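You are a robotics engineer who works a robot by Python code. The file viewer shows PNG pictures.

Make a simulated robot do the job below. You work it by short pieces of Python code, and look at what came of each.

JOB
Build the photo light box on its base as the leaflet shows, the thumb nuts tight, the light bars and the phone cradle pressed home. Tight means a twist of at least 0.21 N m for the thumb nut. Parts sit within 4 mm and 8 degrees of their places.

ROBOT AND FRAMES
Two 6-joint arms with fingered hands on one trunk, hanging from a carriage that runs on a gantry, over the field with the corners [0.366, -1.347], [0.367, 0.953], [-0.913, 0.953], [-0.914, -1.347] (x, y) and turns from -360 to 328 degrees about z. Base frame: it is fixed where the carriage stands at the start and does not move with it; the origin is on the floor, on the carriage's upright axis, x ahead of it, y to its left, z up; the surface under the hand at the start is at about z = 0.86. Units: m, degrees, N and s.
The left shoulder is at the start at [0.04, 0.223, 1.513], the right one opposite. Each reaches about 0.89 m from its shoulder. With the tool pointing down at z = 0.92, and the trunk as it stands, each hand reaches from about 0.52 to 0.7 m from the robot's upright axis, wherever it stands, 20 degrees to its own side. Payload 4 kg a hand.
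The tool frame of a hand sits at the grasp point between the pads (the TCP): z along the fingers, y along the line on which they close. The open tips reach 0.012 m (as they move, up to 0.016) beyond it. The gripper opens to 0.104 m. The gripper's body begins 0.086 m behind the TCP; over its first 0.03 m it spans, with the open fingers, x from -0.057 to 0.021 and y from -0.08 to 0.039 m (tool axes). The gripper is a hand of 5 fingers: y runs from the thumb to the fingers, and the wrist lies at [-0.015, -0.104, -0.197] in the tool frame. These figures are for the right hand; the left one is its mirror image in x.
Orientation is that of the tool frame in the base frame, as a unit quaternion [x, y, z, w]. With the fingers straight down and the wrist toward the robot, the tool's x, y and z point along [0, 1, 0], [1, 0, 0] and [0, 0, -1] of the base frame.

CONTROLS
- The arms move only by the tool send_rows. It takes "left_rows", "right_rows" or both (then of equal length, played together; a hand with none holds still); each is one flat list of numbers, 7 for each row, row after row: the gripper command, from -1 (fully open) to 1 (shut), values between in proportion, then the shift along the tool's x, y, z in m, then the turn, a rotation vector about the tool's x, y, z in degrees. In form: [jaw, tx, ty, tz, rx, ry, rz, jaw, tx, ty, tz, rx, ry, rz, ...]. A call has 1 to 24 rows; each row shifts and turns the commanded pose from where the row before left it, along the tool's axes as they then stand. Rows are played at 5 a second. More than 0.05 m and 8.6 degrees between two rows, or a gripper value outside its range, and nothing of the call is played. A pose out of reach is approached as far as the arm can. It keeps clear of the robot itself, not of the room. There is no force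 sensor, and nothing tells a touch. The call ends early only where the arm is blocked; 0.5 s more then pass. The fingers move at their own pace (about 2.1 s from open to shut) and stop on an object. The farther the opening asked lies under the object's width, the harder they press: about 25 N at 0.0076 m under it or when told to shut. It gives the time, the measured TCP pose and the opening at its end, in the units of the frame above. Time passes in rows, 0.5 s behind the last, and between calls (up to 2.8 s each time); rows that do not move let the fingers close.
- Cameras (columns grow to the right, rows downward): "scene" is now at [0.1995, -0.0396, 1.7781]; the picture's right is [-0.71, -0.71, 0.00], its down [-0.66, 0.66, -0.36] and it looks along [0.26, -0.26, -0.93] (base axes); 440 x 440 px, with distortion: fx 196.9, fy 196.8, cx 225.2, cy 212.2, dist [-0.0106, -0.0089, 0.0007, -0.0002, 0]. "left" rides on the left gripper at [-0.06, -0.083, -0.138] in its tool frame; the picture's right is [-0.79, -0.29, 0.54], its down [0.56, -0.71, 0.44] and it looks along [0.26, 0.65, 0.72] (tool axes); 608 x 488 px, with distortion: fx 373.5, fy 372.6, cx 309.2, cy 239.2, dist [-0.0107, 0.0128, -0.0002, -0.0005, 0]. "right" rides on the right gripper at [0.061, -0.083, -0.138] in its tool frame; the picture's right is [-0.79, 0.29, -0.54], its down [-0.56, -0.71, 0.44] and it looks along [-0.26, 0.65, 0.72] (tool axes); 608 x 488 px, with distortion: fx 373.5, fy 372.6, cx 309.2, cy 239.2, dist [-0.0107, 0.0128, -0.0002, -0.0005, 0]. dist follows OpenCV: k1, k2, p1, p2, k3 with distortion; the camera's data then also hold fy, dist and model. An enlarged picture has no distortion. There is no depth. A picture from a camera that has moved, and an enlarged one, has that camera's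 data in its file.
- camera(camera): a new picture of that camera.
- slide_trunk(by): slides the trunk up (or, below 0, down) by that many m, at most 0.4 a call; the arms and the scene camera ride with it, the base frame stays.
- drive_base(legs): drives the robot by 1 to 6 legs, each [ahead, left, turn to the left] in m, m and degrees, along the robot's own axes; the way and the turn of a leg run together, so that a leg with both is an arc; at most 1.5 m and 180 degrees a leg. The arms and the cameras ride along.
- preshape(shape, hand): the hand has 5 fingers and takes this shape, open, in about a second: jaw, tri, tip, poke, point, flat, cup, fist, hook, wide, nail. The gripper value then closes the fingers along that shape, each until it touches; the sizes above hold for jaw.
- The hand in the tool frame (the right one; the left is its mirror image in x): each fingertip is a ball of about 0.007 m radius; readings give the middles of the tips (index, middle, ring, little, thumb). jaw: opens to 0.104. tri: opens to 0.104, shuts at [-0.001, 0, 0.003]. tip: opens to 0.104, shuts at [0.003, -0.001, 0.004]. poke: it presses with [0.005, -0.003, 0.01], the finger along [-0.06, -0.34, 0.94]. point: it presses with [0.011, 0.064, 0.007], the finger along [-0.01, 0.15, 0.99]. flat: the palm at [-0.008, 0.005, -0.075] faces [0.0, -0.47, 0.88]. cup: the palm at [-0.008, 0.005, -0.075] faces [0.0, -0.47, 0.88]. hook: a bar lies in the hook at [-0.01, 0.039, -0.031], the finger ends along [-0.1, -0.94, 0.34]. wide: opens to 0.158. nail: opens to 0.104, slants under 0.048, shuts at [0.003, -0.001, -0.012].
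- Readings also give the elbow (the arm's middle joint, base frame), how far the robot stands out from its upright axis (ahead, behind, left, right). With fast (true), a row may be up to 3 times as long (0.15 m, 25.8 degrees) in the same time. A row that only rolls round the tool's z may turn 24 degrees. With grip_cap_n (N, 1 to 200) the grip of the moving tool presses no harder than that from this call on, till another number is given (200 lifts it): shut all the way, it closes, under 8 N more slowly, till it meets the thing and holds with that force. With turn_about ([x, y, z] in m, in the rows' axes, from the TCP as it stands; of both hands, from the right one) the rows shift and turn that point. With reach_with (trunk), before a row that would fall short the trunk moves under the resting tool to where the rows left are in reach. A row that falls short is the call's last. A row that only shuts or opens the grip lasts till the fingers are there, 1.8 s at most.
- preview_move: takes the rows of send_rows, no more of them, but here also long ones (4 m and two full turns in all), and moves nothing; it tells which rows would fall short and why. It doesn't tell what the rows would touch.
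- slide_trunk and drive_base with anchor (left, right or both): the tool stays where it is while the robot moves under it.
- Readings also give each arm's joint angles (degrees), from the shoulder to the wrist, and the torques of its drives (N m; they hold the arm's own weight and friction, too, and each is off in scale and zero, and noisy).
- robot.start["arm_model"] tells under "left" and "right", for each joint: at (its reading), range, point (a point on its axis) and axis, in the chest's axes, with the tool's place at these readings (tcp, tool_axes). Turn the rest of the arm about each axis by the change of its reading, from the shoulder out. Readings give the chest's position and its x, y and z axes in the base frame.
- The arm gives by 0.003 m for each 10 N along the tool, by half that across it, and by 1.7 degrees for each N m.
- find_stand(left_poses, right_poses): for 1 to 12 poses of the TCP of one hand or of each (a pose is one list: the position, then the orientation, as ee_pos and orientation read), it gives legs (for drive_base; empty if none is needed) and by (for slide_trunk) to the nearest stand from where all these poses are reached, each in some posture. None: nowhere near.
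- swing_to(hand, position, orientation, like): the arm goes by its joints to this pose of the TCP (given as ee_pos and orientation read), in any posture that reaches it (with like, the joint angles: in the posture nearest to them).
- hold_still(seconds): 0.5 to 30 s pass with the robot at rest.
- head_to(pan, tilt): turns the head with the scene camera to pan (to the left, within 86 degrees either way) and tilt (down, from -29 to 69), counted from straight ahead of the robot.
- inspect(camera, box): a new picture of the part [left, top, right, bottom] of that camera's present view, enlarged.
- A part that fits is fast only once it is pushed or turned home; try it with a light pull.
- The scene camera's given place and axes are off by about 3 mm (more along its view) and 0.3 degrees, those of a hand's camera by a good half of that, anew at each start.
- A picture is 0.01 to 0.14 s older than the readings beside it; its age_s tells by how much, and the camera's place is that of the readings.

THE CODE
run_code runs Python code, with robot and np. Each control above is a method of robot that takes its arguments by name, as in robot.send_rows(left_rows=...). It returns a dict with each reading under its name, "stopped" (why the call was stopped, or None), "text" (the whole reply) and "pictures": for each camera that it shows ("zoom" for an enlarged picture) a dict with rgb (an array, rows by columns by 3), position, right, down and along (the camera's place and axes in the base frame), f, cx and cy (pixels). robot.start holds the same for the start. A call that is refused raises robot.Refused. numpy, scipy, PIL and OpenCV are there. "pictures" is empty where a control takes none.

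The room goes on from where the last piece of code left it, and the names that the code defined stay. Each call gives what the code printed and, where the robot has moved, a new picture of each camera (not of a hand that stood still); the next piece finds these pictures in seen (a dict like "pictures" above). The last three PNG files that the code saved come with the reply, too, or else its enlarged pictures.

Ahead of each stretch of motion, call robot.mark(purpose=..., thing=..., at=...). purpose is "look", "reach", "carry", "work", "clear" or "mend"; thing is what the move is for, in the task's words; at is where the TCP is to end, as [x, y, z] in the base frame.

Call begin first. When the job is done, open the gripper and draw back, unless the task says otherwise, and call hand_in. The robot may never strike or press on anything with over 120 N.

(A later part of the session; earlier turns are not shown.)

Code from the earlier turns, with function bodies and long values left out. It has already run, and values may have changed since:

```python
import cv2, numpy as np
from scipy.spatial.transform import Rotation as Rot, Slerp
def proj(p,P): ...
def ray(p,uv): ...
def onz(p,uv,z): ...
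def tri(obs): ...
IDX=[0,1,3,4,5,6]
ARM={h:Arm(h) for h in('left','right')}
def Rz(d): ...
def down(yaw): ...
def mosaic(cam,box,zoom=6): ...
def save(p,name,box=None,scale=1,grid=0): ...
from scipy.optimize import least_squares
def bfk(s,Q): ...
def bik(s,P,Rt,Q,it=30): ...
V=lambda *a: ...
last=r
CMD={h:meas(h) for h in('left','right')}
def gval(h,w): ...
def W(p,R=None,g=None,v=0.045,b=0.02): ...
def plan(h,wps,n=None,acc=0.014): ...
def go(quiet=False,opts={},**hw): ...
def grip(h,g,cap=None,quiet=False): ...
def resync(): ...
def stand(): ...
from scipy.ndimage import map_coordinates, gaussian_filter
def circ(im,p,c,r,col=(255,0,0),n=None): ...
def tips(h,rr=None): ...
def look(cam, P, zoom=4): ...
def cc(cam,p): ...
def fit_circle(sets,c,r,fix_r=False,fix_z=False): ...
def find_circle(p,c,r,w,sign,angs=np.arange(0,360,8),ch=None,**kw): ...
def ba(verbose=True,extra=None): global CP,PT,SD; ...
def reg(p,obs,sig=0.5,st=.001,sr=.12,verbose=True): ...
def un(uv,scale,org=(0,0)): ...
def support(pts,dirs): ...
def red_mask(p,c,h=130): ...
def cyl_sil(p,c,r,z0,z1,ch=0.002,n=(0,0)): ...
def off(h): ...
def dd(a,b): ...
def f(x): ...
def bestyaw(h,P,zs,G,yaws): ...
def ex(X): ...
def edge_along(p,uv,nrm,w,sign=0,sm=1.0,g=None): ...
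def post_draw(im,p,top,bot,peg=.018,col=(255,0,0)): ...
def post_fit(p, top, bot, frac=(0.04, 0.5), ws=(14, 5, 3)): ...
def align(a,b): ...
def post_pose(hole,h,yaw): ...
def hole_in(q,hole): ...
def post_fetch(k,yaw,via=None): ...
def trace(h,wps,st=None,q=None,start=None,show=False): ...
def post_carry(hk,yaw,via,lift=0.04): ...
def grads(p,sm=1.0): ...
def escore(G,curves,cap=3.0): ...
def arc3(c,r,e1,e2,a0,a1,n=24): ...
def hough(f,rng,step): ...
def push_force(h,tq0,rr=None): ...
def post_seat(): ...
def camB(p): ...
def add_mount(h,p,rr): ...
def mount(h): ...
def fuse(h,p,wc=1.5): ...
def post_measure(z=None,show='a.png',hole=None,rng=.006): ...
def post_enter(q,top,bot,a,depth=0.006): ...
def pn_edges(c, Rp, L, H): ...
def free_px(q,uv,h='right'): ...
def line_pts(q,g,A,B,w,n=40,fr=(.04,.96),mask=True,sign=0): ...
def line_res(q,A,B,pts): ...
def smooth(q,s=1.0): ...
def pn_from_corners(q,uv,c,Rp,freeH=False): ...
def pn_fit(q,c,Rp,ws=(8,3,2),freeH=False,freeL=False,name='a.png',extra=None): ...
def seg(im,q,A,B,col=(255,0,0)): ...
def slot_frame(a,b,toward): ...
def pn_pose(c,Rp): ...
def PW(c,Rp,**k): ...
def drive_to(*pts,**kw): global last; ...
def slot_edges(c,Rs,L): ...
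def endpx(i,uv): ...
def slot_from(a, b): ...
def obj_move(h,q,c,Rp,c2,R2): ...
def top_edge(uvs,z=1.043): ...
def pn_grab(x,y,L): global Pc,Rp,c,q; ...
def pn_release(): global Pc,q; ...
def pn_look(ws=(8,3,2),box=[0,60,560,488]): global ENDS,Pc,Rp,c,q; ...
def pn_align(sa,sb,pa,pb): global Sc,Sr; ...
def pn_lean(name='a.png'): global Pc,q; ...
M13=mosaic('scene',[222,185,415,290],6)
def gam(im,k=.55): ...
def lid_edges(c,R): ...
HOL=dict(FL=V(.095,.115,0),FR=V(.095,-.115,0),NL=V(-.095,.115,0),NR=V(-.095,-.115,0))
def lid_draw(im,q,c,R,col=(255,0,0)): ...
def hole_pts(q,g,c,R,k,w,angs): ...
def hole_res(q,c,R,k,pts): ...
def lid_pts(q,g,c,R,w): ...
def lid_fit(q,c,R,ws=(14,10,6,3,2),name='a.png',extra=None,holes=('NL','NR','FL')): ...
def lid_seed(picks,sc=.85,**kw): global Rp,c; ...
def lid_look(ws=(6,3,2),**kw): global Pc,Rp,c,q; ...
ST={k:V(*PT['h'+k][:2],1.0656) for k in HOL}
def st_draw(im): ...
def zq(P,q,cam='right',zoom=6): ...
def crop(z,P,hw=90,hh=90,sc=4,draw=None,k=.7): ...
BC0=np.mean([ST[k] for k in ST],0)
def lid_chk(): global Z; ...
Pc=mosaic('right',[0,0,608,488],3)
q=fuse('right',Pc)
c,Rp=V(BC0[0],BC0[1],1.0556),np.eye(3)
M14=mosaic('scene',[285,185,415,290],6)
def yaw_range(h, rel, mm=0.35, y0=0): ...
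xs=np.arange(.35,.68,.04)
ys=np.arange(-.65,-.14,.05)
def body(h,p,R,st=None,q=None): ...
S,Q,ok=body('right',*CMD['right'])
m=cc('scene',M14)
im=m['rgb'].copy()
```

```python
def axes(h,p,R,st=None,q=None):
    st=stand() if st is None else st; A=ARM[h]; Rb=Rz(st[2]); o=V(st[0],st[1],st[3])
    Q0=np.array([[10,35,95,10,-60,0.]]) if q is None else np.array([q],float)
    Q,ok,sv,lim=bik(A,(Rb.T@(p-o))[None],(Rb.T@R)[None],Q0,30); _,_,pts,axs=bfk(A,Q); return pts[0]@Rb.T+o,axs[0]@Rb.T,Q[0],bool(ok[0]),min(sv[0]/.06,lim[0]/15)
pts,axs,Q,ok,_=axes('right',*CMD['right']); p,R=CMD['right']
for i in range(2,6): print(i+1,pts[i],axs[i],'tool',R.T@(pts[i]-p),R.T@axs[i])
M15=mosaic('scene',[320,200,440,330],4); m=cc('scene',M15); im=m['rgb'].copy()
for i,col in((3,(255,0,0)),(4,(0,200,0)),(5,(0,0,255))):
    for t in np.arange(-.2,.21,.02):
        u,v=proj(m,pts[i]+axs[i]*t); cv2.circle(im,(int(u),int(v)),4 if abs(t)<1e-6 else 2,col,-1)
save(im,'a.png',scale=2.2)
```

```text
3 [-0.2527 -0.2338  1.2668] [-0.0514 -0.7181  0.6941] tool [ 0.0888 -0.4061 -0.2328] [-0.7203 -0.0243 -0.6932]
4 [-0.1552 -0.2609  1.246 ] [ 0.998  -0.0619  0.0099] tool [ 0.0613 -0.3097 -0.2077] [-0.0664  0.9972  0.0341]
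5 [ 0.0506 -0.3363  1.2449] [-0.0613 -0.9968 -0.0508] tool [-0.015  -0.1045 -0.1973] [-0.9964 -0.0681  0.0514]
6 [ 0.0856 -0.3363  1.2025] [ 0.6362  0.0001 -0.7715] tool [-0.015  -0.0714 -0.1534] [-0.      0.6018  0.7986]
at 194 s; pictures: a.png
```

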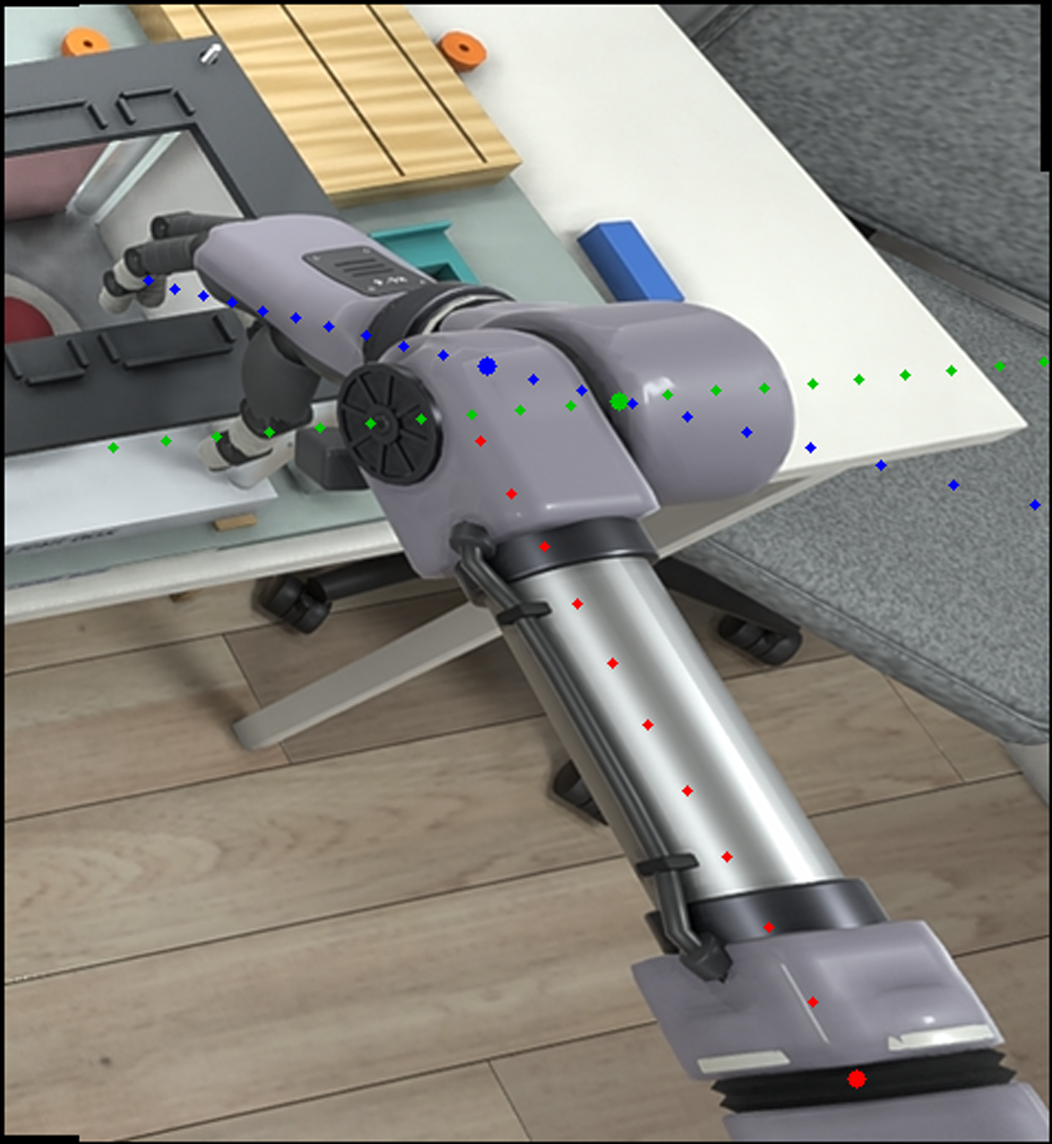

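```python
def body(h,p,R,st=None,q=None):
    pts,axs,Q,ok,mg=axes(h,p,R,st,q); m=V(1,1,1) if h=='right' else V(-1,1,1); T=lambda *a:p+R@(V(*a)*m); S=[]
    Wc=pts[4]; a5=axs[4]*np.sign(axs[4]@(Wc-pts[3]))
    for t in np.arange(-.09,.2,.03): S.append(('fore',pts[3]+axs[3]*t*np.sign(axs[3]@(Wc-pts[3])),.048 if t<.04 or t>.14 else .036))
    for t in(-.065,-.035,0,.025): S.append(('wrist',Wc+a5*t,.046))
    S+=[('neck',T(-.015,-.075,-.155),.038),('neck',T(-.017,-.045,-.12),.04),('palm',T(-.018,-.005,-.095),.04),('cam',T(.064,-.09,-.146),.032),('thumb',T(-.003,-.05,-.06),.026)]
    return S,Q,ok,mg
OBST={'box':(V(.134,-.4515,.87),V(.355,-.1915,1.057)),'rack':(V(.32,-.74,.87),V(.53,-.565,.901)),'shelf':(V(.44,-1.2,1.385),V(.8,.31,1.41)),'leaf':(V(.57,-.53,.86),V(.8,-.1,1.15))}
for k,s in ST.items(): OBST['n'+k]=(V(s[0]-.013,s[1]-.013,1.05),V(s[0]+.013,s[1]+.013,1.073))
def clear(h,p,R,st=None,q=None):
    S,Q,ok,mg=body(h,p,R,st,q); b=(9,)
    for n,P,r in S:
        for k,(lo,hi) in OBST.items():
            d=np.linalg.norm(np.maximum(0,np.maximum(lo-P,P-hi)))-r
            if d<b[0]: b=(round(float(d),3),n,k)
    return b,round(float(mg),2) if ok else -1
NUT={1:PT['nut1'],2:PT['nut2'],3:PT['nut3'],4:V(.414,-.776,.8845)}
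for n,yaws in((1,(75,90,105)),(2,(30,50,70)),(3,(20,35,50)),(4,(0,))):
    for yaw in yaws:
        res=[]
        for xr in(.42,.46,.5,.54):
            for yr in(-.25,-.3,-.35,-.4):
                P=V(*NUT[n][:2],.8855); st=V(P[0]-xr,P[1]-yr,0,1.513)
                cs=[clear('right',P+V(0,0,dz),down(yaw),st) for dz in(0,.05,.1,.2)]
                res.append((min(c_[0] for c_ in cs),min(c_[1] for c_ in cs),xr,yr))
        res=[r for r in res if r[1]>.5]; res.sort(reverse=True); print(n,yaw,res[:3])
```

```text
1 75 [((0.019, 'cam', 'box'), 1.15, 0.42, -0.4), ((0.019, 'cam', 'box'), 1.11, 0.46, -0.35), ((0.019, 'cam', 'box'), 0.93, 0.5, -0.25)]
1 90 [((0.026, 'wrist', 'shelf'), 0.66, 0.46, -0.35), ((0.025, 'wrist', 'shelf'), 0.82, 0.42, -0.4), ((0.025, 'fore', 'nFR'), 0.54, 0.46, -0.3)]
1 105 []
2 30 [((0.016, 'cam', 'box'), 1.82, 0.5, -0.25), ((0.016, 'cam', 'box'), 1.73, 0.5, -0.3), ((0.016, 'cam', 'box'), 1.72, 0.46, -0.25)]
2 50 [((0.021, 'thumb', 'rack'), 1.75, 0.46, -0.3), ((0.021, 'thumb', 'rack'), 1.68, 0.46, -0.25), ((0.021, 'thumb', 'rack'), 1.67, 0.5, -0.25)]
2 70 [((0.019, 'thumb', 'rack'), 1.63, 0.42, -0.3), ((0.019, 'thumb', 'rack'), 1.54, 0.42, -0.35), ((0.019, 'thumb', 'rack'), 1.41, 0.46, -0.3)]
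3 20 [((0.003, 'cam', 'box'), 1.8, 0.5, -0.3), ((0.003, 'cam', 'box'), 1.69, 0.46, -0.25), ((0.003, 'cam', 'box'), 1.69, 0.46, -0.3)]
3 35 [((0.026, 'thumb', 'rack'), 1.85, 0.5, -0.25), ((0.026, 'thumb', 'rack'), 1.72, 0.46, -0.25), ((0.026, 'thumb', 'rack'), 1.69, 0.5, -0.3)]
3 50 [((0.02, 'thumb', 'rack'), 1.75, 0.46, -0.3), ((0.02, 'thumb', 'rack'), 1.68, 0.46, -0.25), ((0.02, 'thumb', 'rack'), 1.67, 0.5, -0.25)]
4 0 [((0.033, 'thumb', 'rack'), 1.78, 0.5, -0.3), ((0.033, 'thumb', 'rack'), 1.76, 0.5, -0.35), ((0.033, 'thumb', 'rack'), 1.75, 0.46, -0.3)]
at 194 s; pictures: none, as the robot has not moved
```

```python
def pathchk(h,wps,st=None,start=None,q=None):
    old=CMD[h]
    if start is not None: CMD[h]=start
    seq=plan(h,wps); CMD[h]=old; b=((9,),None); mg=9; Q=q
    if Q is None and st is None: Q=np.array(last[h+'_joint angles'])[IDX]
    for p,R,g in seq:
        c_,m_=clear(h,p,R,st,Q); Q=axes(h,p,R,st,Q)[2]; mg=min(mg,m_)
        if c_[0]<b[0][0]: b=(c_,p.round(3))
    return len(seq),b,mg
s0=stand(); p0,R0_=CMD['right']
REL=V(.44,-.43,0)
w1=[W(p0+V(0,0,.045),v=.03,b=.015),W(V(s0[0]+.44,s0[1]-.43,1.10),down(40),g=gval('right',.046))]
print(pathchk('right',w1))
S1=V(-.035,-.065,-.19,1.513)
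P1=V(*NUT[1][:2],.8855); start=(V(S1[0]+.44,S1[1]-.43,1.10),down(40))
print(clear('right',*start,S1))
w2=[W(V(.412,-.48,1.03),down(75),b=.03),W(P1+V(.002,-.005,.075),down(85),b=.02),W(P1+V(0,0,.035)),W(P1)]
print(pathchk('right',w2,S1,start))
for x in np.linspace(0,1,6):
    st=s0+(S1-s0)*x; print(clear('right',V(st[0]+.44,st[1]-.43,1.10),down(40),st))
```

```text
(10, ((0.041, 'thumb', 'box'), array([ 0.164, -0.322,  1.062])), 1.22)
((0.091, 'wrist', 'shelf'), 1.23)
(11, ((0.025, 'fore', 'nFR'), array([ 0.407, -0.432,  0.886])), 0.94)
((0.085, 'palm', 'nNL'), 1.22)
((0.077, 'thumb', 'box'), 1.22)
((0.077, 'thumb', 'box'), 1.22)
((0.077, 'thumb', 'box'), 1.23)
((0.065, 'thumb', 'nFR'), 1.23)
((0.091, 'wrist', 'shelf'), 1.23)
at 194 s; pictures: none, as the robot has not moved
```

```python
go(right=w1[:1]+[W(w1[1]['p'],w1[1]['R'],g=gval('right',.046))]) if False else None
robot.mark(purpose='reach',thing='thumb nut',at=[float(x) for x in P1])
go(right=[W(p0+V(0,0,.03),v=.03,b=.0),W(p0+V(0,0,.047),b=.012),w1[1]])
drive_to(S1[:2])
R15=mosaic('right',[0,0,608,488],3); q15=fuse('right',R15); im=R15['rgb'].copy()
for n in NUT: circ(im,q15,NUT[n],.015,(0,255,0),n=V(0,0,1))
save(im,'a.png',scale=.85)
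M15=mosaic('scene',[250,215,420,340],6); m15=cc('scene',M15); im=M15['rgb'].copy()
for n in NUT: circ(im,m15,NUT[n],.015,(0,255,0),n=V(0,0,1))
save(im,'b.png',scale=1.4)
```

```text
["right joints allow a turn about the tool's z of: [150.0, -60.0]"]
right t 196.8 p [ 0.1006 -0.2022  1.0994] err mm [-0.6 -1.1 -0.6] deg [ 0.1 -0.  -0.2] open 0.0463 q [-5.9, 54.4, 0.0, 107.4, 71.7, -61.3, -29.8] tq [5.82, 9.38, -0.46, 4.26, -0.57, 0.89, -0.05]
stand [-0.0352 -0.063  -0.1891  1.5135]
left [0.3812 0.3368 1.1002]
right [ 0.4051 -0.4939  1.0995]
at 199 s; pictures: scene, right, left, a.png, b.png
```

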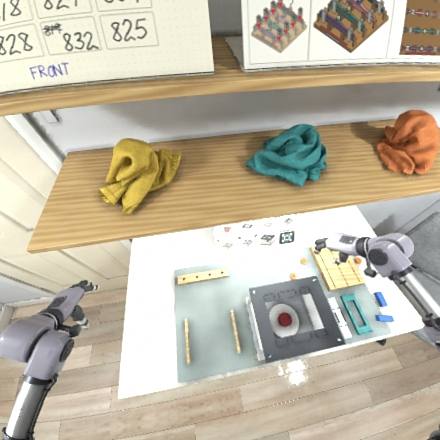

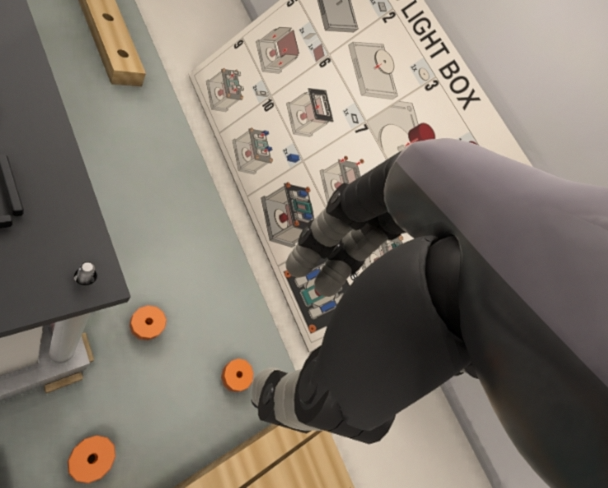

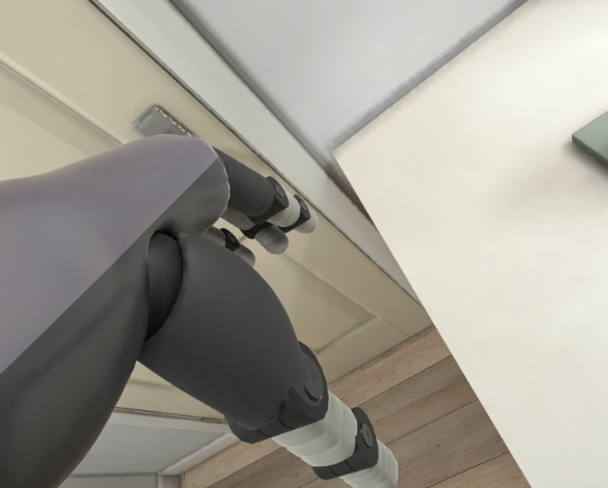

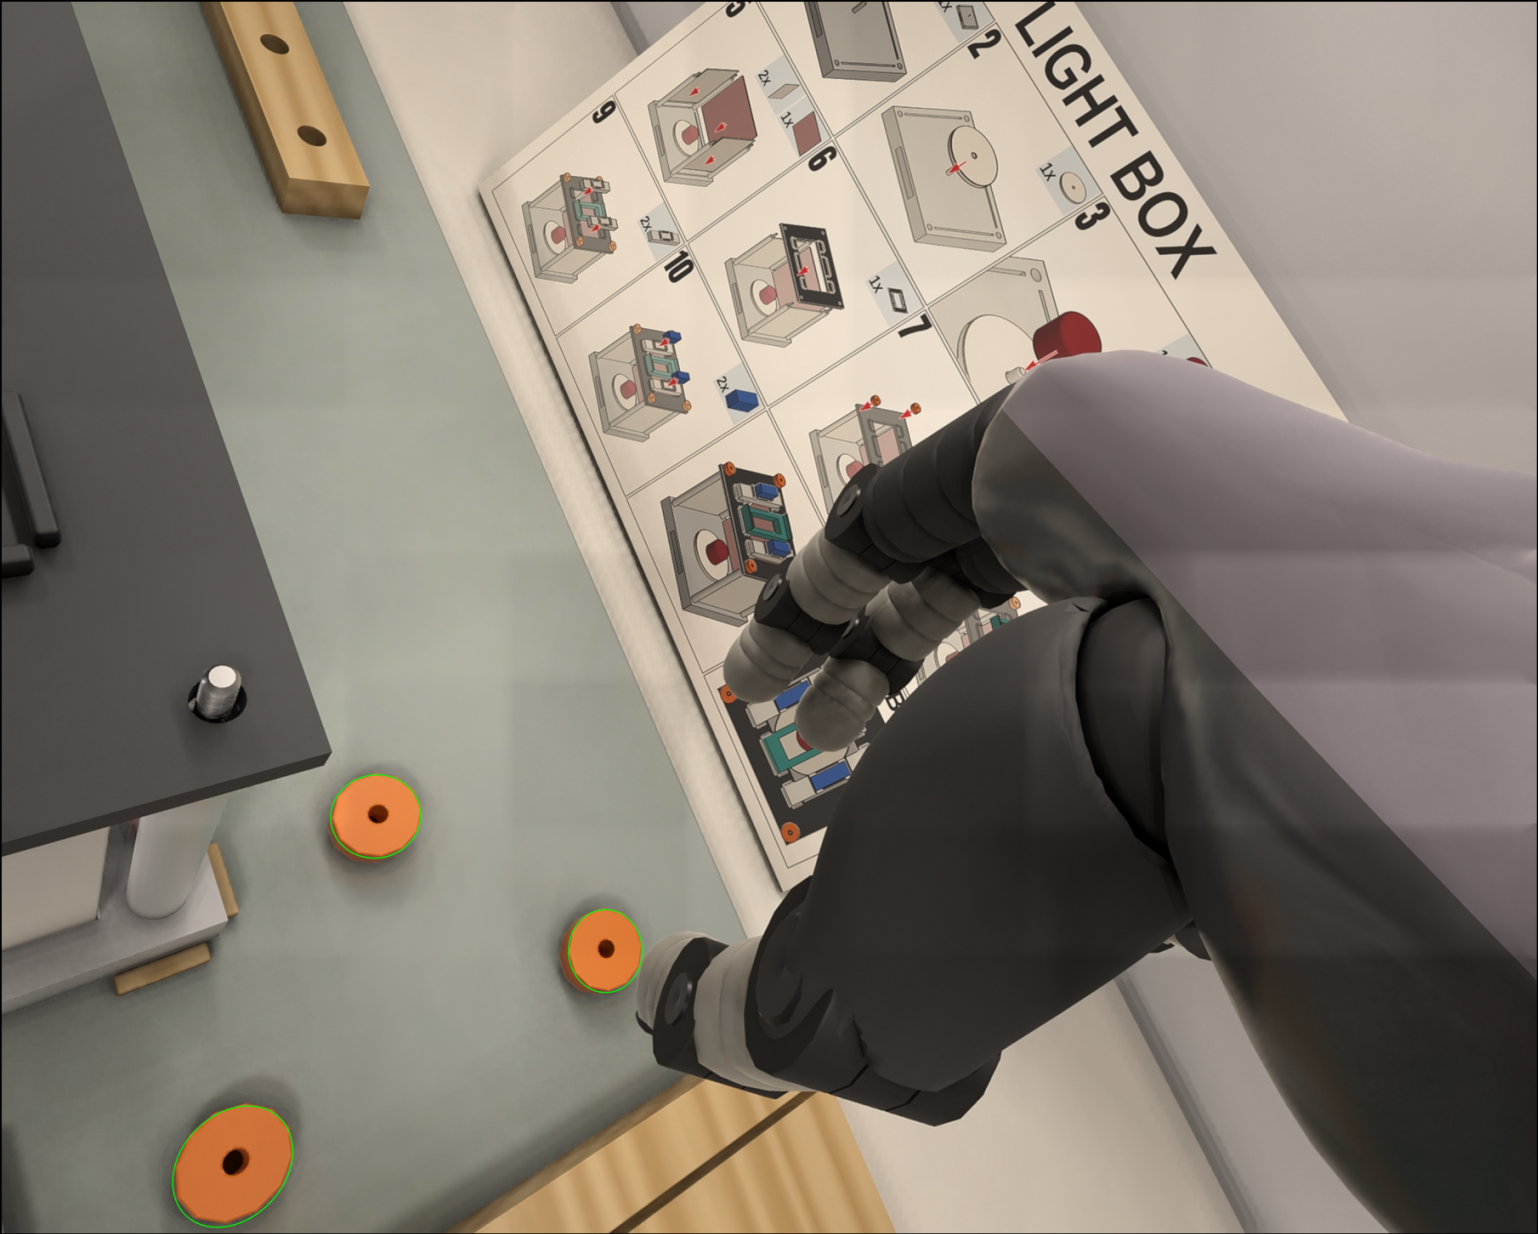

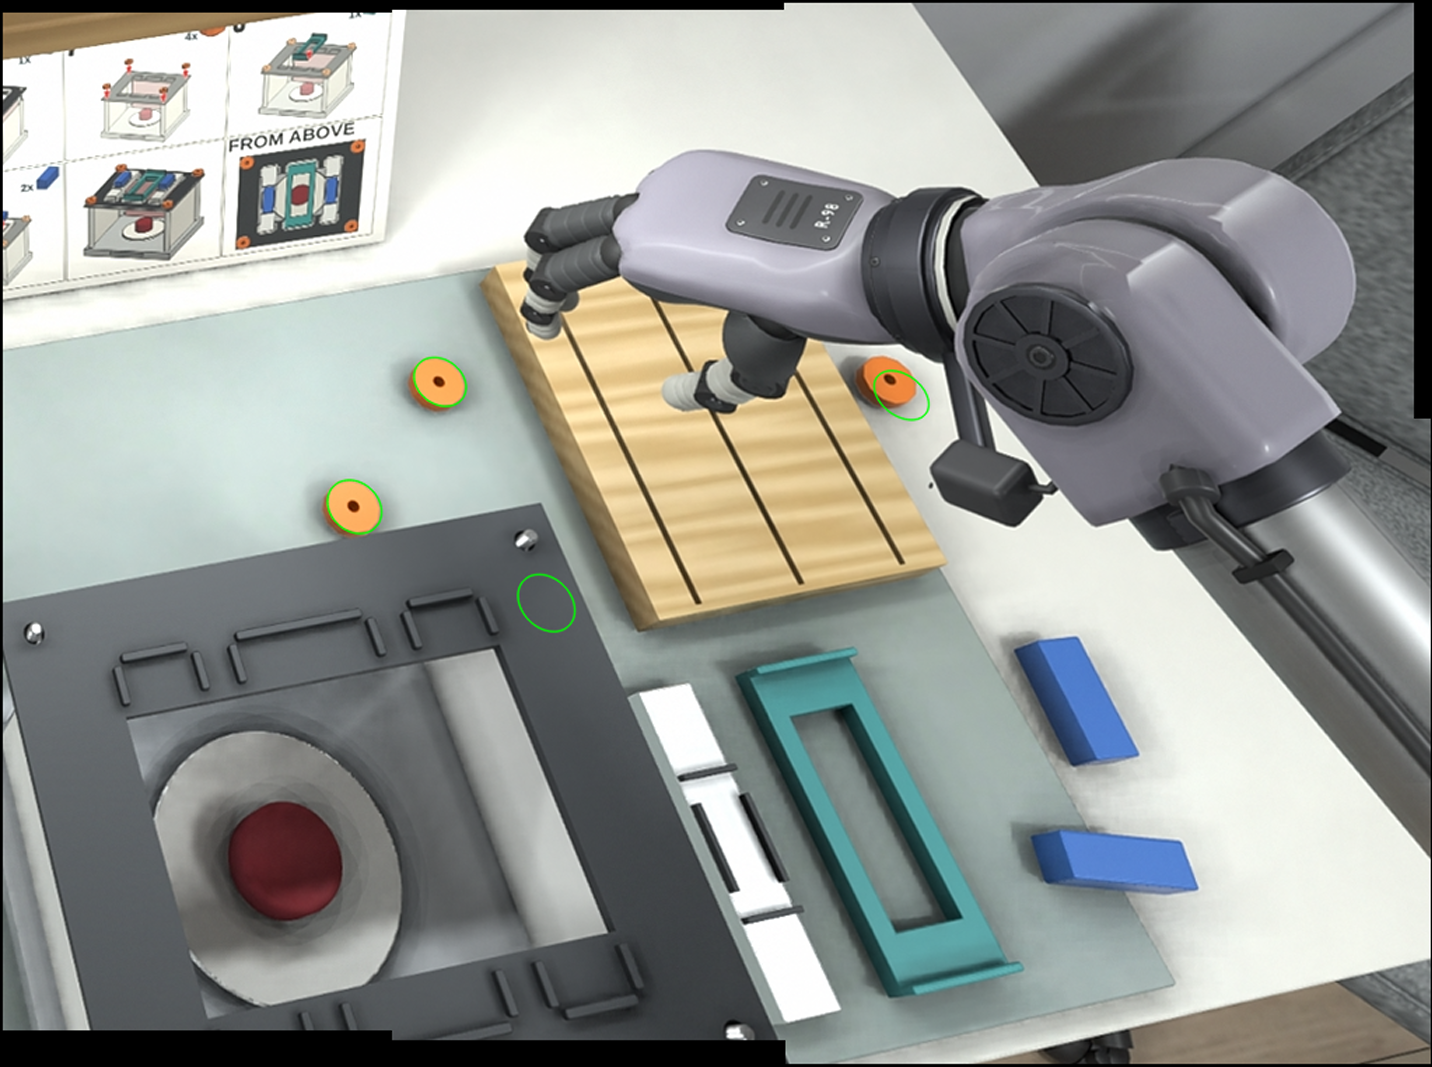

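```python
m13=cc('scene',M13); 
for z in(.883,.885,.8875): print(z,onz(m15,V(889,380)/1.4,z),onz(m13,V(1179,153)/1.3,z))
ZN={n:crop(zq(NUT[n],q15),NUT[n],150,150,2.3,k=.8) for n in(1,2,3)}
save(np.hstack([ZN[n]['rgb'] for n in ZN]),'a.png')
```

```text
0.883 [ 0.4237 -0.7753  0.883 ] [ 0.4208 -0.7735  0.883 ]
0.885 [ 0.4232 -0.7737  0.885 ] [ 0.4197 -0.7714  0.885 ]
0.8875 [ 0.4226 -0.7718  0.8875] [ 0.4182 -0.7686  0.8875]
at 199 s; pictures: none, as the robot has not moved
```

```python
import os; print(os.getcwd(),[ (ZN[n]['rgb'].shape) for n in ZN])
save(np.hstack([ZN[n]['rgb'] for n in ZN]),'c.png',scale=.9)
```

```text
/workdir/runs/start0 [(690, 690, 3), (690, 690, 3), (690, 690, 3)]
at 199 s; pictures: c.png
```

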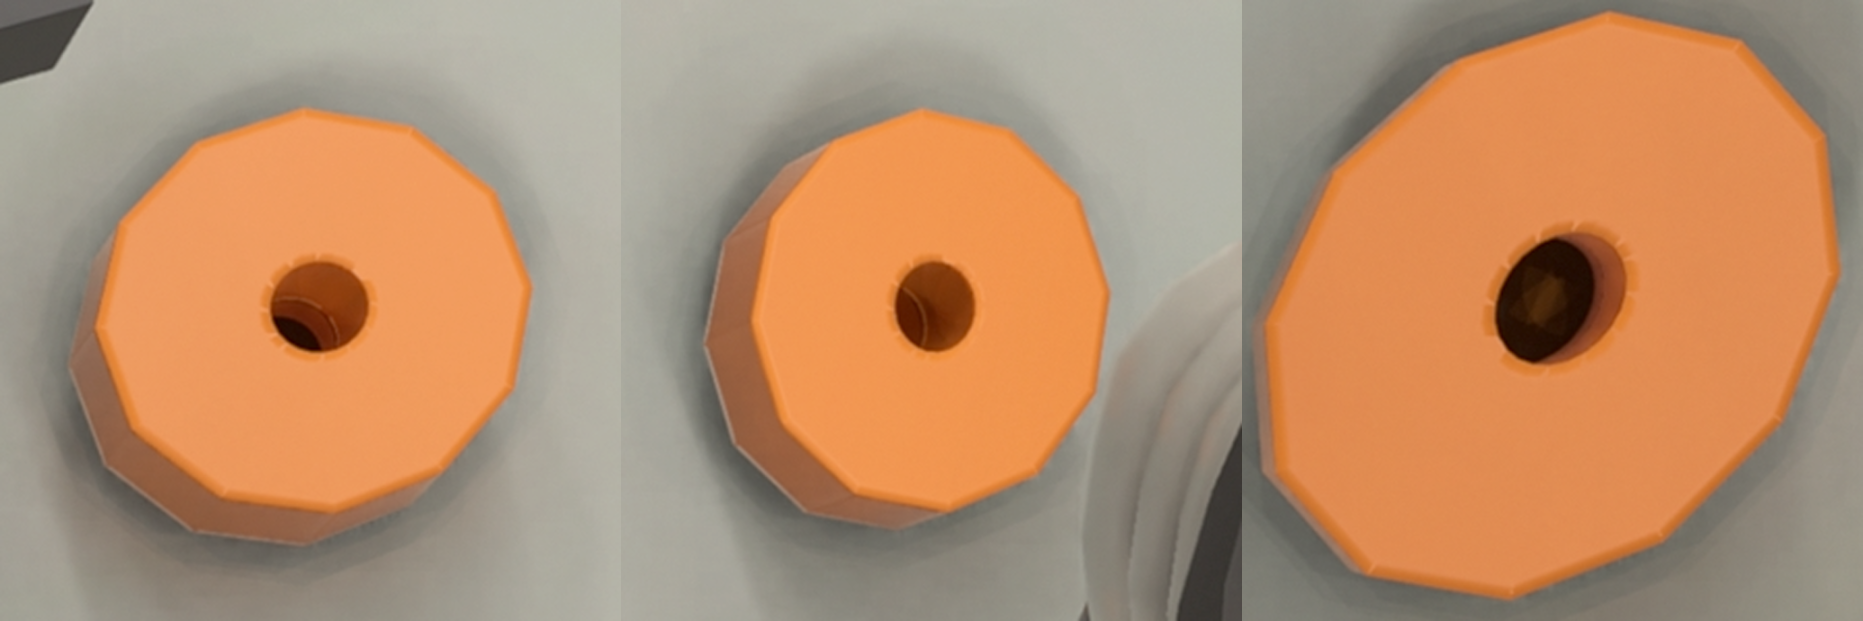

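```python
def pk(n,uv): return (np.array(uv,float)/.9-V(690*(n-1),0))
TV={1:[(304,108),(413,128),(496,190),(533,287),(515,388),(443,471),(335,513),(222,497),(131,431),(96,328),(120,220),(197,142)],
    2:[(921,108),(1012,129),(1080,197),(1111,293),(1096,392),(1037,474),(948,513),(852,493),(780,419),(752,320),(771,215),(834,139)],
    3:[(1609,11),(1742,41),(1824,135),(1842,271),(1782,421),(1663,541),(1510,600),(1367,574),(1274,471),(1266,322),(1332,172),(1454,64)]}
NA={}
for n in TV:
    for z in(.8875,):
        P=np.array([onz(ZN[n],pk(n,u),z) for u in TV[n]]); c_=P.mean(0); r=np.linalg.norm(P-c_,axis=1); a=np.angle(np.exp(12j*np.arctan2(P[:,1]-c_[1],P[:,0]-c_[0])).mean())/12
        print(n,c_,r.mean(),r.std(),np.degrees(a)); NUT[n]=c_; NA[n]=np.degrees(a)
for n,t,b in((2,(752,320),(705,345)),(2,(780,419),(734,444)),(1,(96,328),(70,362)),(1,(222,497),(193,531)),(1,(335,513),(305,545))):
    T=onz(ZN[n],pk(n,t),.8875); hs=np.arange(.008,.022,.0002); e=[np.linalg.norm(proj(ZN[n],T-V(0,0,h))-pk(n,b)) for h in hs]; print(hs[np.argmin(e)],min(e))
print(np.linalg.norm(onz(ZN[1],pk(1,(272,305)),.8875)-onz(ZN[1],pk(1,(369,305)),.8875)))
for n,uv in((1,(353,506)),(2,(439,381))): print(tri([(m15,np.array(uv)/1.4),(q15,proj(q15,NUT[n]))]))
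```

```text
1 [ 0.4081 -0.432   0.8875] 0.014965099551401245 6.476022569301489e-05 -13.982462230285758
2 [ 0.4687 -0.509   0.8875] 0.014998629295882833 5.4712474116592293e-05 9.768332812083893
3 [ 0.34   -0.5157  0.8875] 0.014949097413204515 5.4003808969251854e-05 5.252758574550739
0.009800000000000005 3.0738726018142404
0.009600000000000004 5.738247041861307
0.009000000000000003 1.5526154980061184
0.009600000000000004 0.47473811463015836
0.009200000000000003 0.5330058924607117
0.006620508079597302
(array([ 0.4078, -0.432 ,  0.8872]), [0.0003048774664508543, 0.0003048774664508077])
(array([ 0.4684, -0.5089,  0.888 ]), [0.000110794899509333, 0.00011079489950938595])
at 199 s; pictures: none, as the robot has not moved
```

```python
NUT[4]=V(.4235,-.7745,.8845)
YAW=88; Rg=down(YAW); P1=V(*NUT[1][:2],.886)-Rg@V(-.001,0,0)
robot.mark(purpose='reach',thing='thumb nut',at=[float(x) for x in P1])
w2=[W(V(.412,-.48,1.03),down(75),b=.03),W(P1+V(.002,-.005,.075),Rg,b=.02),W(P1+V(0,0,.025),b=.005),W(P1,v=.012)]
print(pathchk('right',w2)); go(right=w2)
def nut_draw(im,z,c,ang,R=np.eye(3),col=(0,255,0)):
    a=np.radians(ang+np.arange(13)*30); P=c+(.015*np.c_[np.cos(a),np.sin(a),0*a])@R.T
    for i in range(12): seg(im,z,P[i],P[i+1],col)
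    circ(im,z,c,.0033,col,n=R[:,2])
def nut_look(P,box=[205,200,385,400]):
    global Pc,q
    Pc=mosaic('right',box,6); q=fuse('right',Pc)
nut_look(P1); im=gam(q['rgb'],.8); nut_draw(im,q,NUT[1],NA[1]); save(im,'a.png'); print(tips('right')[[0,1,4]])
```

```text
(13, ((0.028, 'fore', 'nFR'), array([ 0.407, -0.432,  0.886])), 0.85)
["right joints allow a turn about the tool's z of: [240.0, -10.0]"]
right t 202.5 p [ 0.4058 -0.4327  0.8858] err mm [-1.3 -0.7 -0.2] deg [ 0.1 -0.   0.1] open 0.0461 q [24.3, 20.7, 0.0, 47.3, 55.8, -84.7, -109.6] tq [9.98, 4.61, -0.37, 5.44, -0.12, -0.21, 0.02]
[[ 0.3979 -0.4022  0.8817]
 [ 0.4164 -0.4028  0.8822]
 [ 0.4052 -0.4632  0.8819]]
at 202 s; pictures: scene, right, a.png
```

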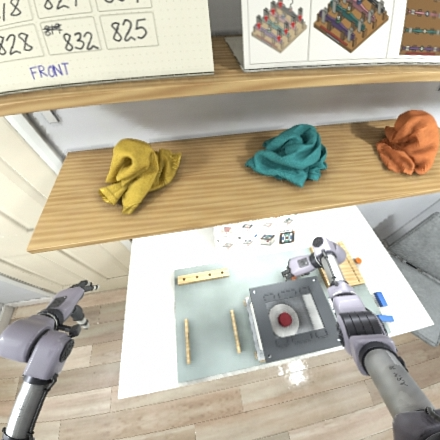

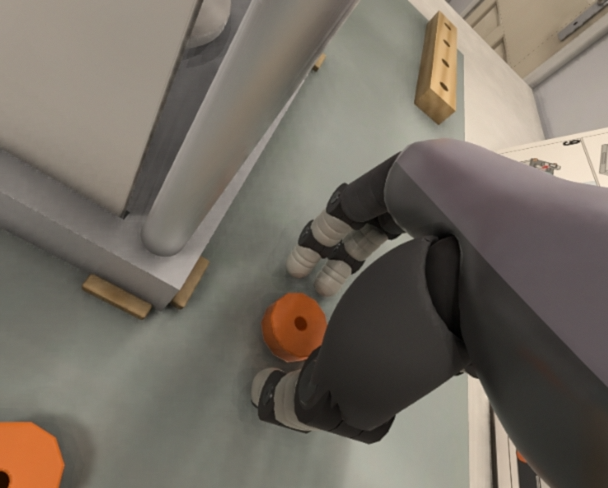

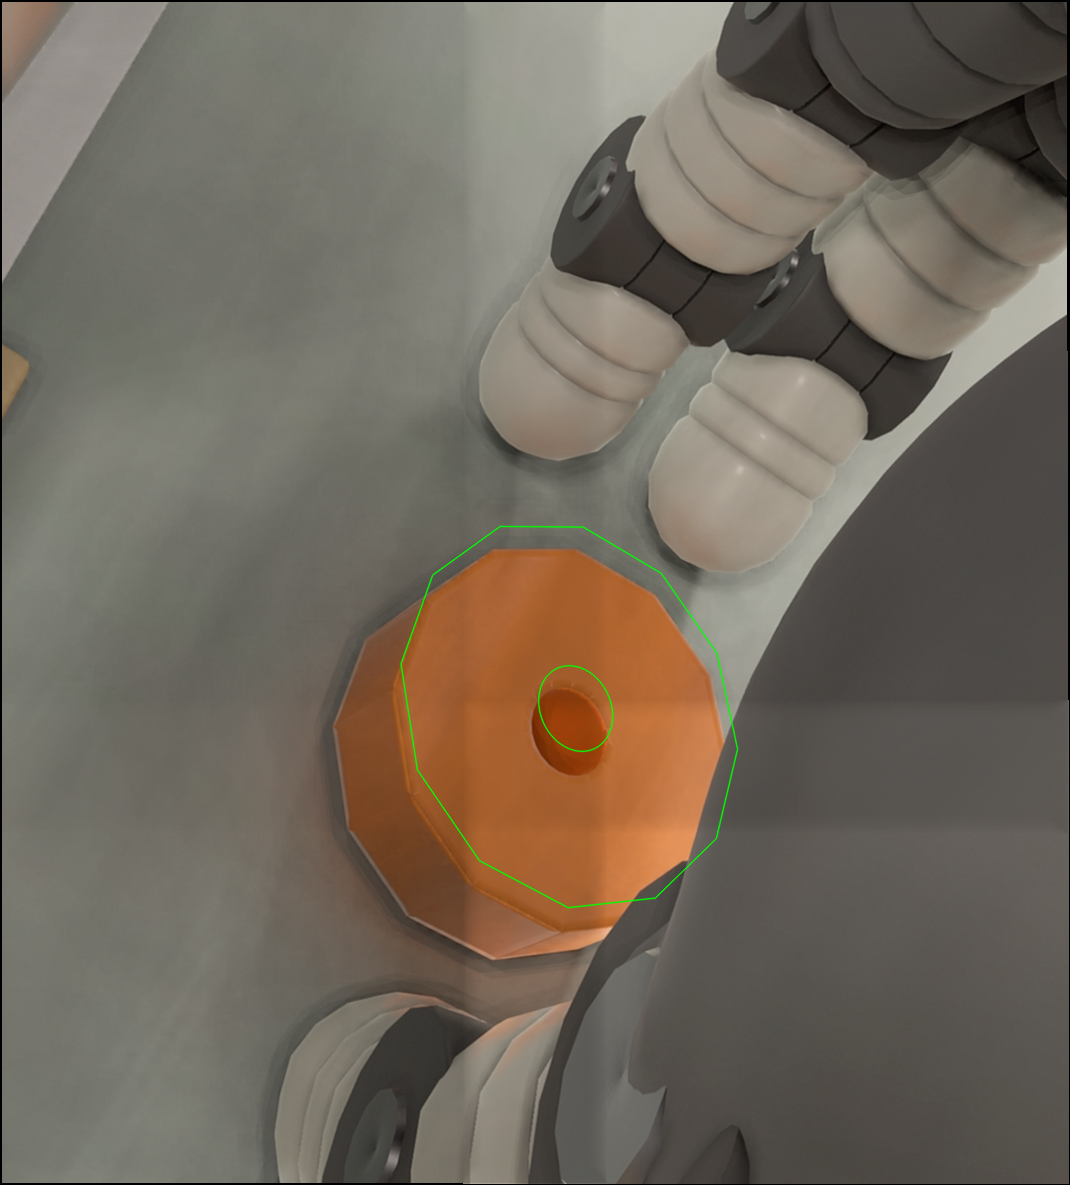

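```python
KH=.0098
def orange(im):
    f=im.astype(float)+1; return ((f[...,0]-f[...,2])/(f[...,0]+f[...,2])>.36)&((f[...,0]-f[...,1])/(f[...,0]+f[...,1])>.17)&(f[...,0]>35)
def nut_segs(q,c,R):
    a=np.radians(15+np.arange(13)*30); U=.015*np.c_[np.cos(a),np.sin(a),0*a]; out=[]
    for i in range(12):
        n=R@V(np.cos(a[i]+np.pi/12),np.sin(a[i]+np.pi/12),0); mid=c+R@(U[i]+U[i+1])/2; facing=n@(q['position']-mid)>0
        out.append((U[i]-V(0,0,KH if facing else .0003),U[i+1]-V(0,0,KH if facing else .0003)))
    for i in range(12):
        f=[(R@V(np.cos(t),np.sin(t),0))@(q['position']-c-R@U[i])>0 for t in(a[i]-np.pi/12,a[i]+np.pi/12)]
        if f[0]!=f[1]: out.append((U[i]-V(0,0,.0003),U[i]-V(0,0,KH)))
    return out
NH={}
def nut_fit(q,c,R,ws=(30,15,6,3),name='a.png',fix_tilt=False,extra=None,verbose=True):
    m=gaussian_filter(orange(q['rgb']).astype(float),1.); g=smooth(q,1.2); lum=gaussian_filter(q['rgb'].astype(float).mean(2),2)
    for w in ws:
        obs=[]; cu=proj(q,c-R[:,2]*KH/2)
        for A,B in nut_segs(q,c,R):
            uv=proj(q,c+(A+np.linspace(.15,.85,8)[:,None]*(B-A))@R.T); d=uv[-1]-uv[0]; n=V(d[1],-d[0])/np.linalg.norm(d); n*=np.sign(n@(uv[0]-cu))
            s=np.arange(-w,w+.01,.5); pts=[]
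            for u in uv:
                pp=u+s[:,None]*n; e=-np.gradient(map_coordinates(m,[pp[:,1],pp[:,0]],order=1,mode='nearest'))
                if e.max()<.08: continue
                x=pp[np.argmax(e)]; pts.append(x)
            if pts:
                pts=np.array(pts); pts=edge_along(q,pts,np.tile(n,(len(pts),1)),3,0,g=g); pts=pts[nut_free(q,pts+n*3)]
                if len(pts): obs.append((A,B,pts))
        hp=None
        if w<=15:
            a=np.radians(np.arange(0,360,12)); P=c+(.0033*np.c_[np.cos(a),np.sin(a),0*a-.1])@R.T; uv=proj(q,P); n=uv-proj(q,c); n/=np.linalg.norm(n,axis=1)[:,None]
            hp=edge_along(q,uv,n,min(w,5),1,g=g); hp=hp[nut_free(q,hp)]
        def pose(x): return c+x[:3],R@Rot.from_rotvec(x[3:]).as_matrix()
        def f(x):
            c2,R2=pose(x); r=[line_res(q,c2+R2@A,c2+R2@B,pts) for A,B,pts in obs]
            if hp is not None and len(hp):
                d=ray(q,hp); t=((c2-R2[:,2]*.00033-q['position'])@R2[:,2])/(d@R2[:,2]); X=(q['position']+t[:,None]*d-c2)@R2
                r.append((np.linalg.norm(X[:,:2],axis=1)-.0033)*q['f']/t*.6)
            r.append(x[3:5]*(1e4 if (fix_tilt or w>10) else 5)); r.append([(x[:3]@q['along'])*(3e3 if w>10 else 10)])
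            return np.concatenate(r)
        s=least_squares(f,np.zeros(6),x_scale=[.001]*3+[.03]*3,loss='soft_l1' if w>10 else 'cauchy',f_scale=max(1,w/8)); c,R=pose(s.x)
    NH['c']=q['tR'].T@(c-q['tp']); NH['R']=q['tR'].T@R; Rh=down(0)@NH['R']
    if verbose: print('nut top',c,'axis',np.degrees(R[:2,2]).round(1),'yaw',round(np.degrees(np.arctan2(R[1,0],R[0,0])),1),'| in tool mm',(NH['c']*1000).round(1),'tilt',np.degrees(NH['R'][:2,2]).round(1),'yaw in hand',round(np.degrees(np.arctan2(Rh[1,0],Rh[0,0])),1),'res',np.median(np.abs(s.fun)).round(2),len(s.fun))
    im=gam(q['rgb'],.8)
    for A,B in nut_segs(q,c,R): seg(im,q,c+R@A,c+R@B,(0,255,0))
    circ(im,q,c,.0033,(0,255,0),n=R[:,2])
    for A,B,pts in obs:
        for u in pts: cv2.circle(im,(int(u[0]),int(u[1])),2,(0,0,255),-1)
    if extra: extra(im)
    if name: save(im,name,scale=.75)
    return c,R
NMASK=np.array([[1070,310],[930,440],[830,540],[745,660],[700,780],[680,850],[620,890],[575,940],[540,1010],[540,1300],[1300,1300]],float)
_d=ray(q,NMASK); NMASKn=np.c_[(_d@q['right'])/(_d@q['along']),(_d@q['down'])/(_d@q['along'])].astype(np.float32)*1000
def nut_free(q,uv):
    if not len(uv): return np.zeros(0,bool)
    d=ray(q,uv); n=np.c_[(d@q['right'])/(d@q['along']),(d@q['down'])/(d@q['along'])]*1000
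    return np.array([cv2.pointPolygonTest(NMASKn,(float(a),float(b)),True)<-3 for a,b in n])
cN,RN=nut_fit(q,NUT[1],Rz(NA[1]+15+90))
```

```text
nut top [ 0.4084 -0.4338  0.8872] axis [0.4 0.1] yaw 90.4 | in tool mm [-1.9 -1.8 -0.7] tilt [-0.4  0.2] yaw in hand 2.4 res 0.39 107
at 202 s; pictures: a.png
```

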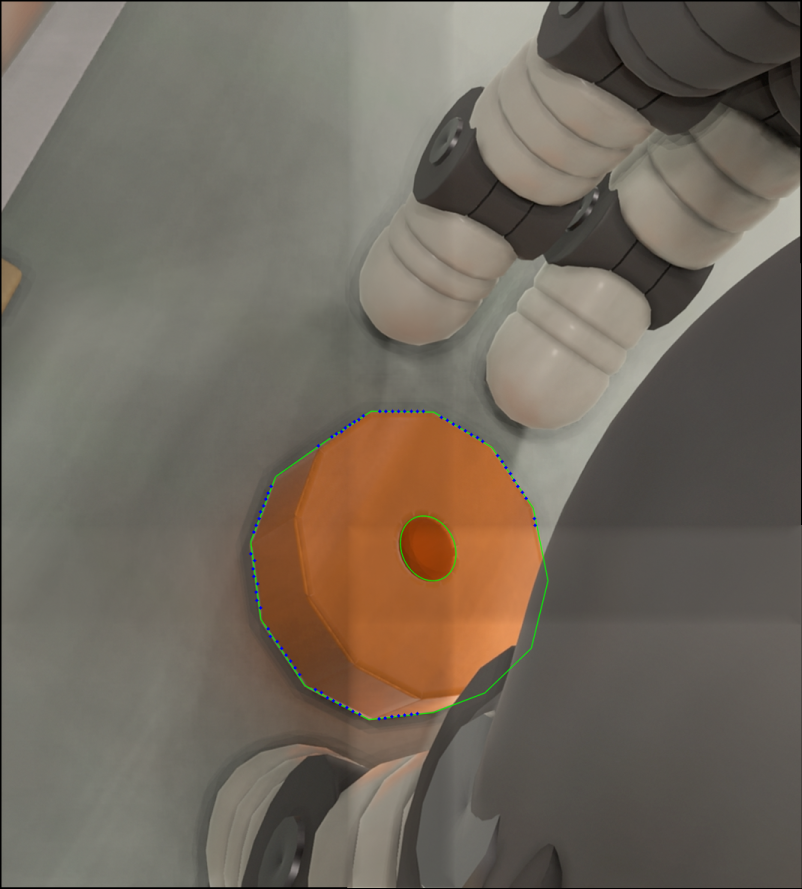

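```python
grip('right',1.,cap=15)
robot.mark(purpose='carry',thing='thumb nut',at=[float(x) for x in ST['NL']+V(0,0,.012)])
p0,R0_=CMD['right']
S_NL=V(ST['NL'][0]-.53,ST['NL'][1]+.38,-.19,1.513)
s0=stand()
w3=[W(p0+V(0,0,.075),v=.03,b=.02),W(V(.41,-.485,1.04),down(85),b=.03),W(V(s0[0]+.44,s0[1]-.42,1.108),down(85))]
print(pathchk('right',w3))
nut_look(p0); cN,RN=nut_fit(q,q['tp']+q['tR']@NH['c'],q['tR']@NH['R']); print(last['right_fingertips'])
```

```text
["right joints allow a turn about the tool's z of: [240.0, -10.0]"]
right t 204.2 p [ 0.4058 -0.4328  0.8857] err mm [-1.3 -0.8 -0.3] deg [ 0.1 -0.   0.1] open 0.0215 q [24.3, 20.7, 0.0, 47.3, 55.8, -84.6, -109.5] tq [10.25, 5.1, -0.19, 5.79, -0.03, -0.41, 0.02]
(9, ((0.012, 'wrist', 'shelf'), array([ 0.406, -0.484,  1.108])), 1.0)
nut top [ 0.4083 -0.4326  0.8871] axis [2.9 1.2] yaw 88.6 | in tool mm [-1.8 -0.6 -0.7] tilt [-2.8  1.3] yaw in hand 0.6 res 0.35 79
[[0.0075, 0.0167, 0.0041], [-0.0099, 0.0169, 0.0038], [-0.0259, -0.0072, -0.0605], [-0.0417, -0.0105, -0.0657], [-0.0007, -0.0201, 0.0022]]
at 204 s; pictures: scene, right, a.png
```

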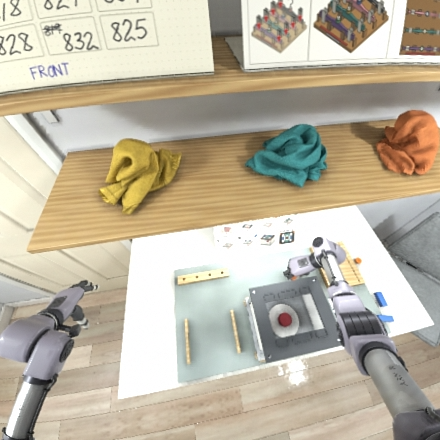

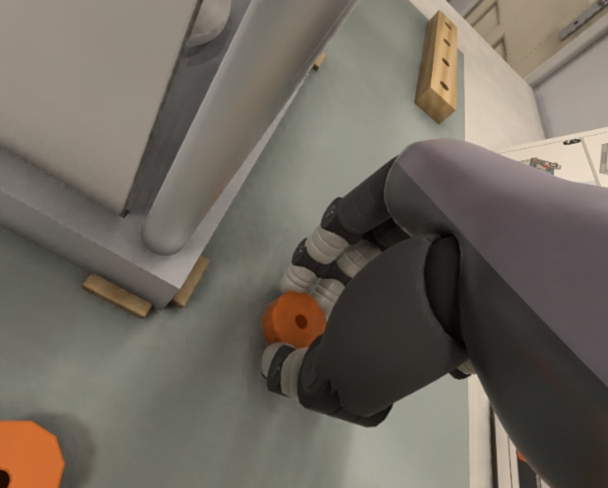

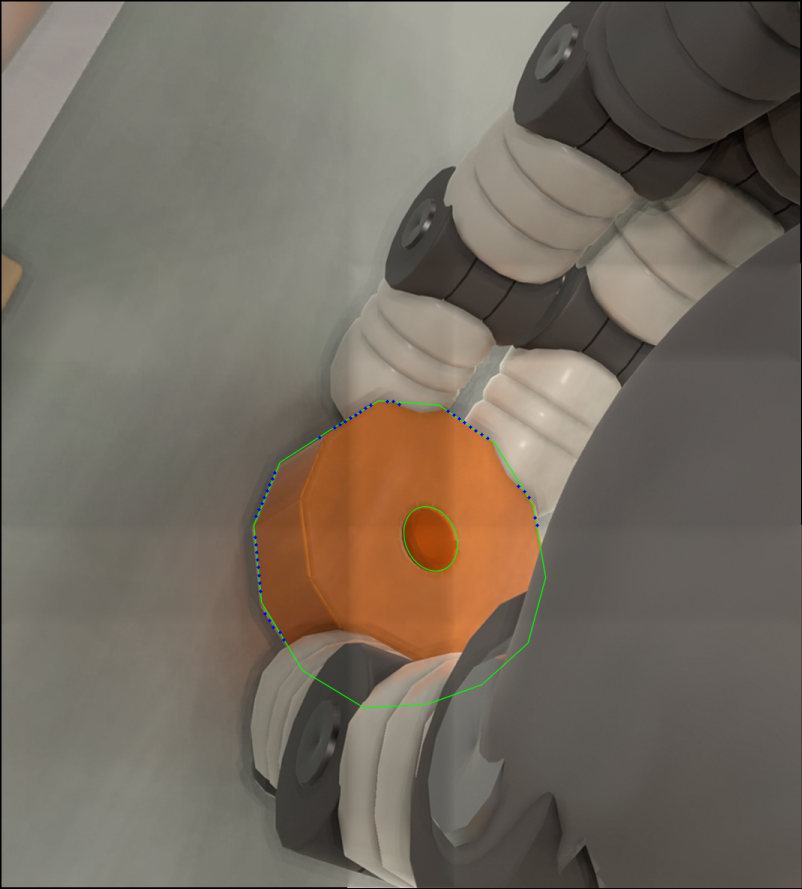

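```python
w3=[W(p0+V(0,0,.075),v=.03,b=.02),W(V(.41,-.485,1.03),down(80),b=.03),W(V(s0[0]+.43,s0[1]-.425,1.098),down(72))]
print(pathchk('right',w3))
hi,lo=yaw_range('right',np.array([[.53,-.38,-.44],[.54,-.39,-.44],[.55,-.39,-.44],[.54,-.37,-.44],[.55,-.37,-.44],[.56,-.37,-.44]]),mm=.5); print(hi,lo)
```

```text
(9, ((0.03, 'palm', 'box'), array([ 0.407, -0.432,  0.895])), 0.99)
[ 90.  90. 100.  90.  90. 100.] [-110. -110. -120. -110. -110. -120.]
at 204 s; pictures: none, as the robot has not moved
```

```python
go(right=w3)
SREL=V(.55,-.385)
S_=ST['NL'][:2]-SREL
drive_to(S_)
nut_look(p0); cN,RN=nut_fit(q,q['tp']+q['tR']@NH['c'],q['tR']@NH['R'],ws=(15,6,3))
z=crop(zq(cN,q),cN,240,220,2.5,k=.8); save(z,'b.png')
```

```text
["right joints allow a turn about the tool's z of: [180.0, -30.0]"]
right t 206.5 p [ 0.3954 -0.491   1.0984] err mm [-0.3 -1.8  0.4] deg [-0.1 -0.3 -0.1] open 0.0206 q [6.2, 49.0, 0.0, 96.8, 83.5, -84.9, -65.3] tq [7.44, 8.83, -0.12, 4.67, -0.05, 0.34, -0.01]
stand [-0.403   0.1776 -0.0172  1.5132]
left [0.0122 0.5794 1.1003]
right [ 0.0307 -0.2469  1.098 ]
nut top [ 0.0315 -0.2496  1.1   ] axis [1.  0.6] yaw 73.8 | in tool mm [-1.6 -2.4 -2. ] tilt [-0.7  1. ] yaw in hand 1.7 res 0.34 83
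at 209 s; pictures: scene, right, left, a.png, b.png
```

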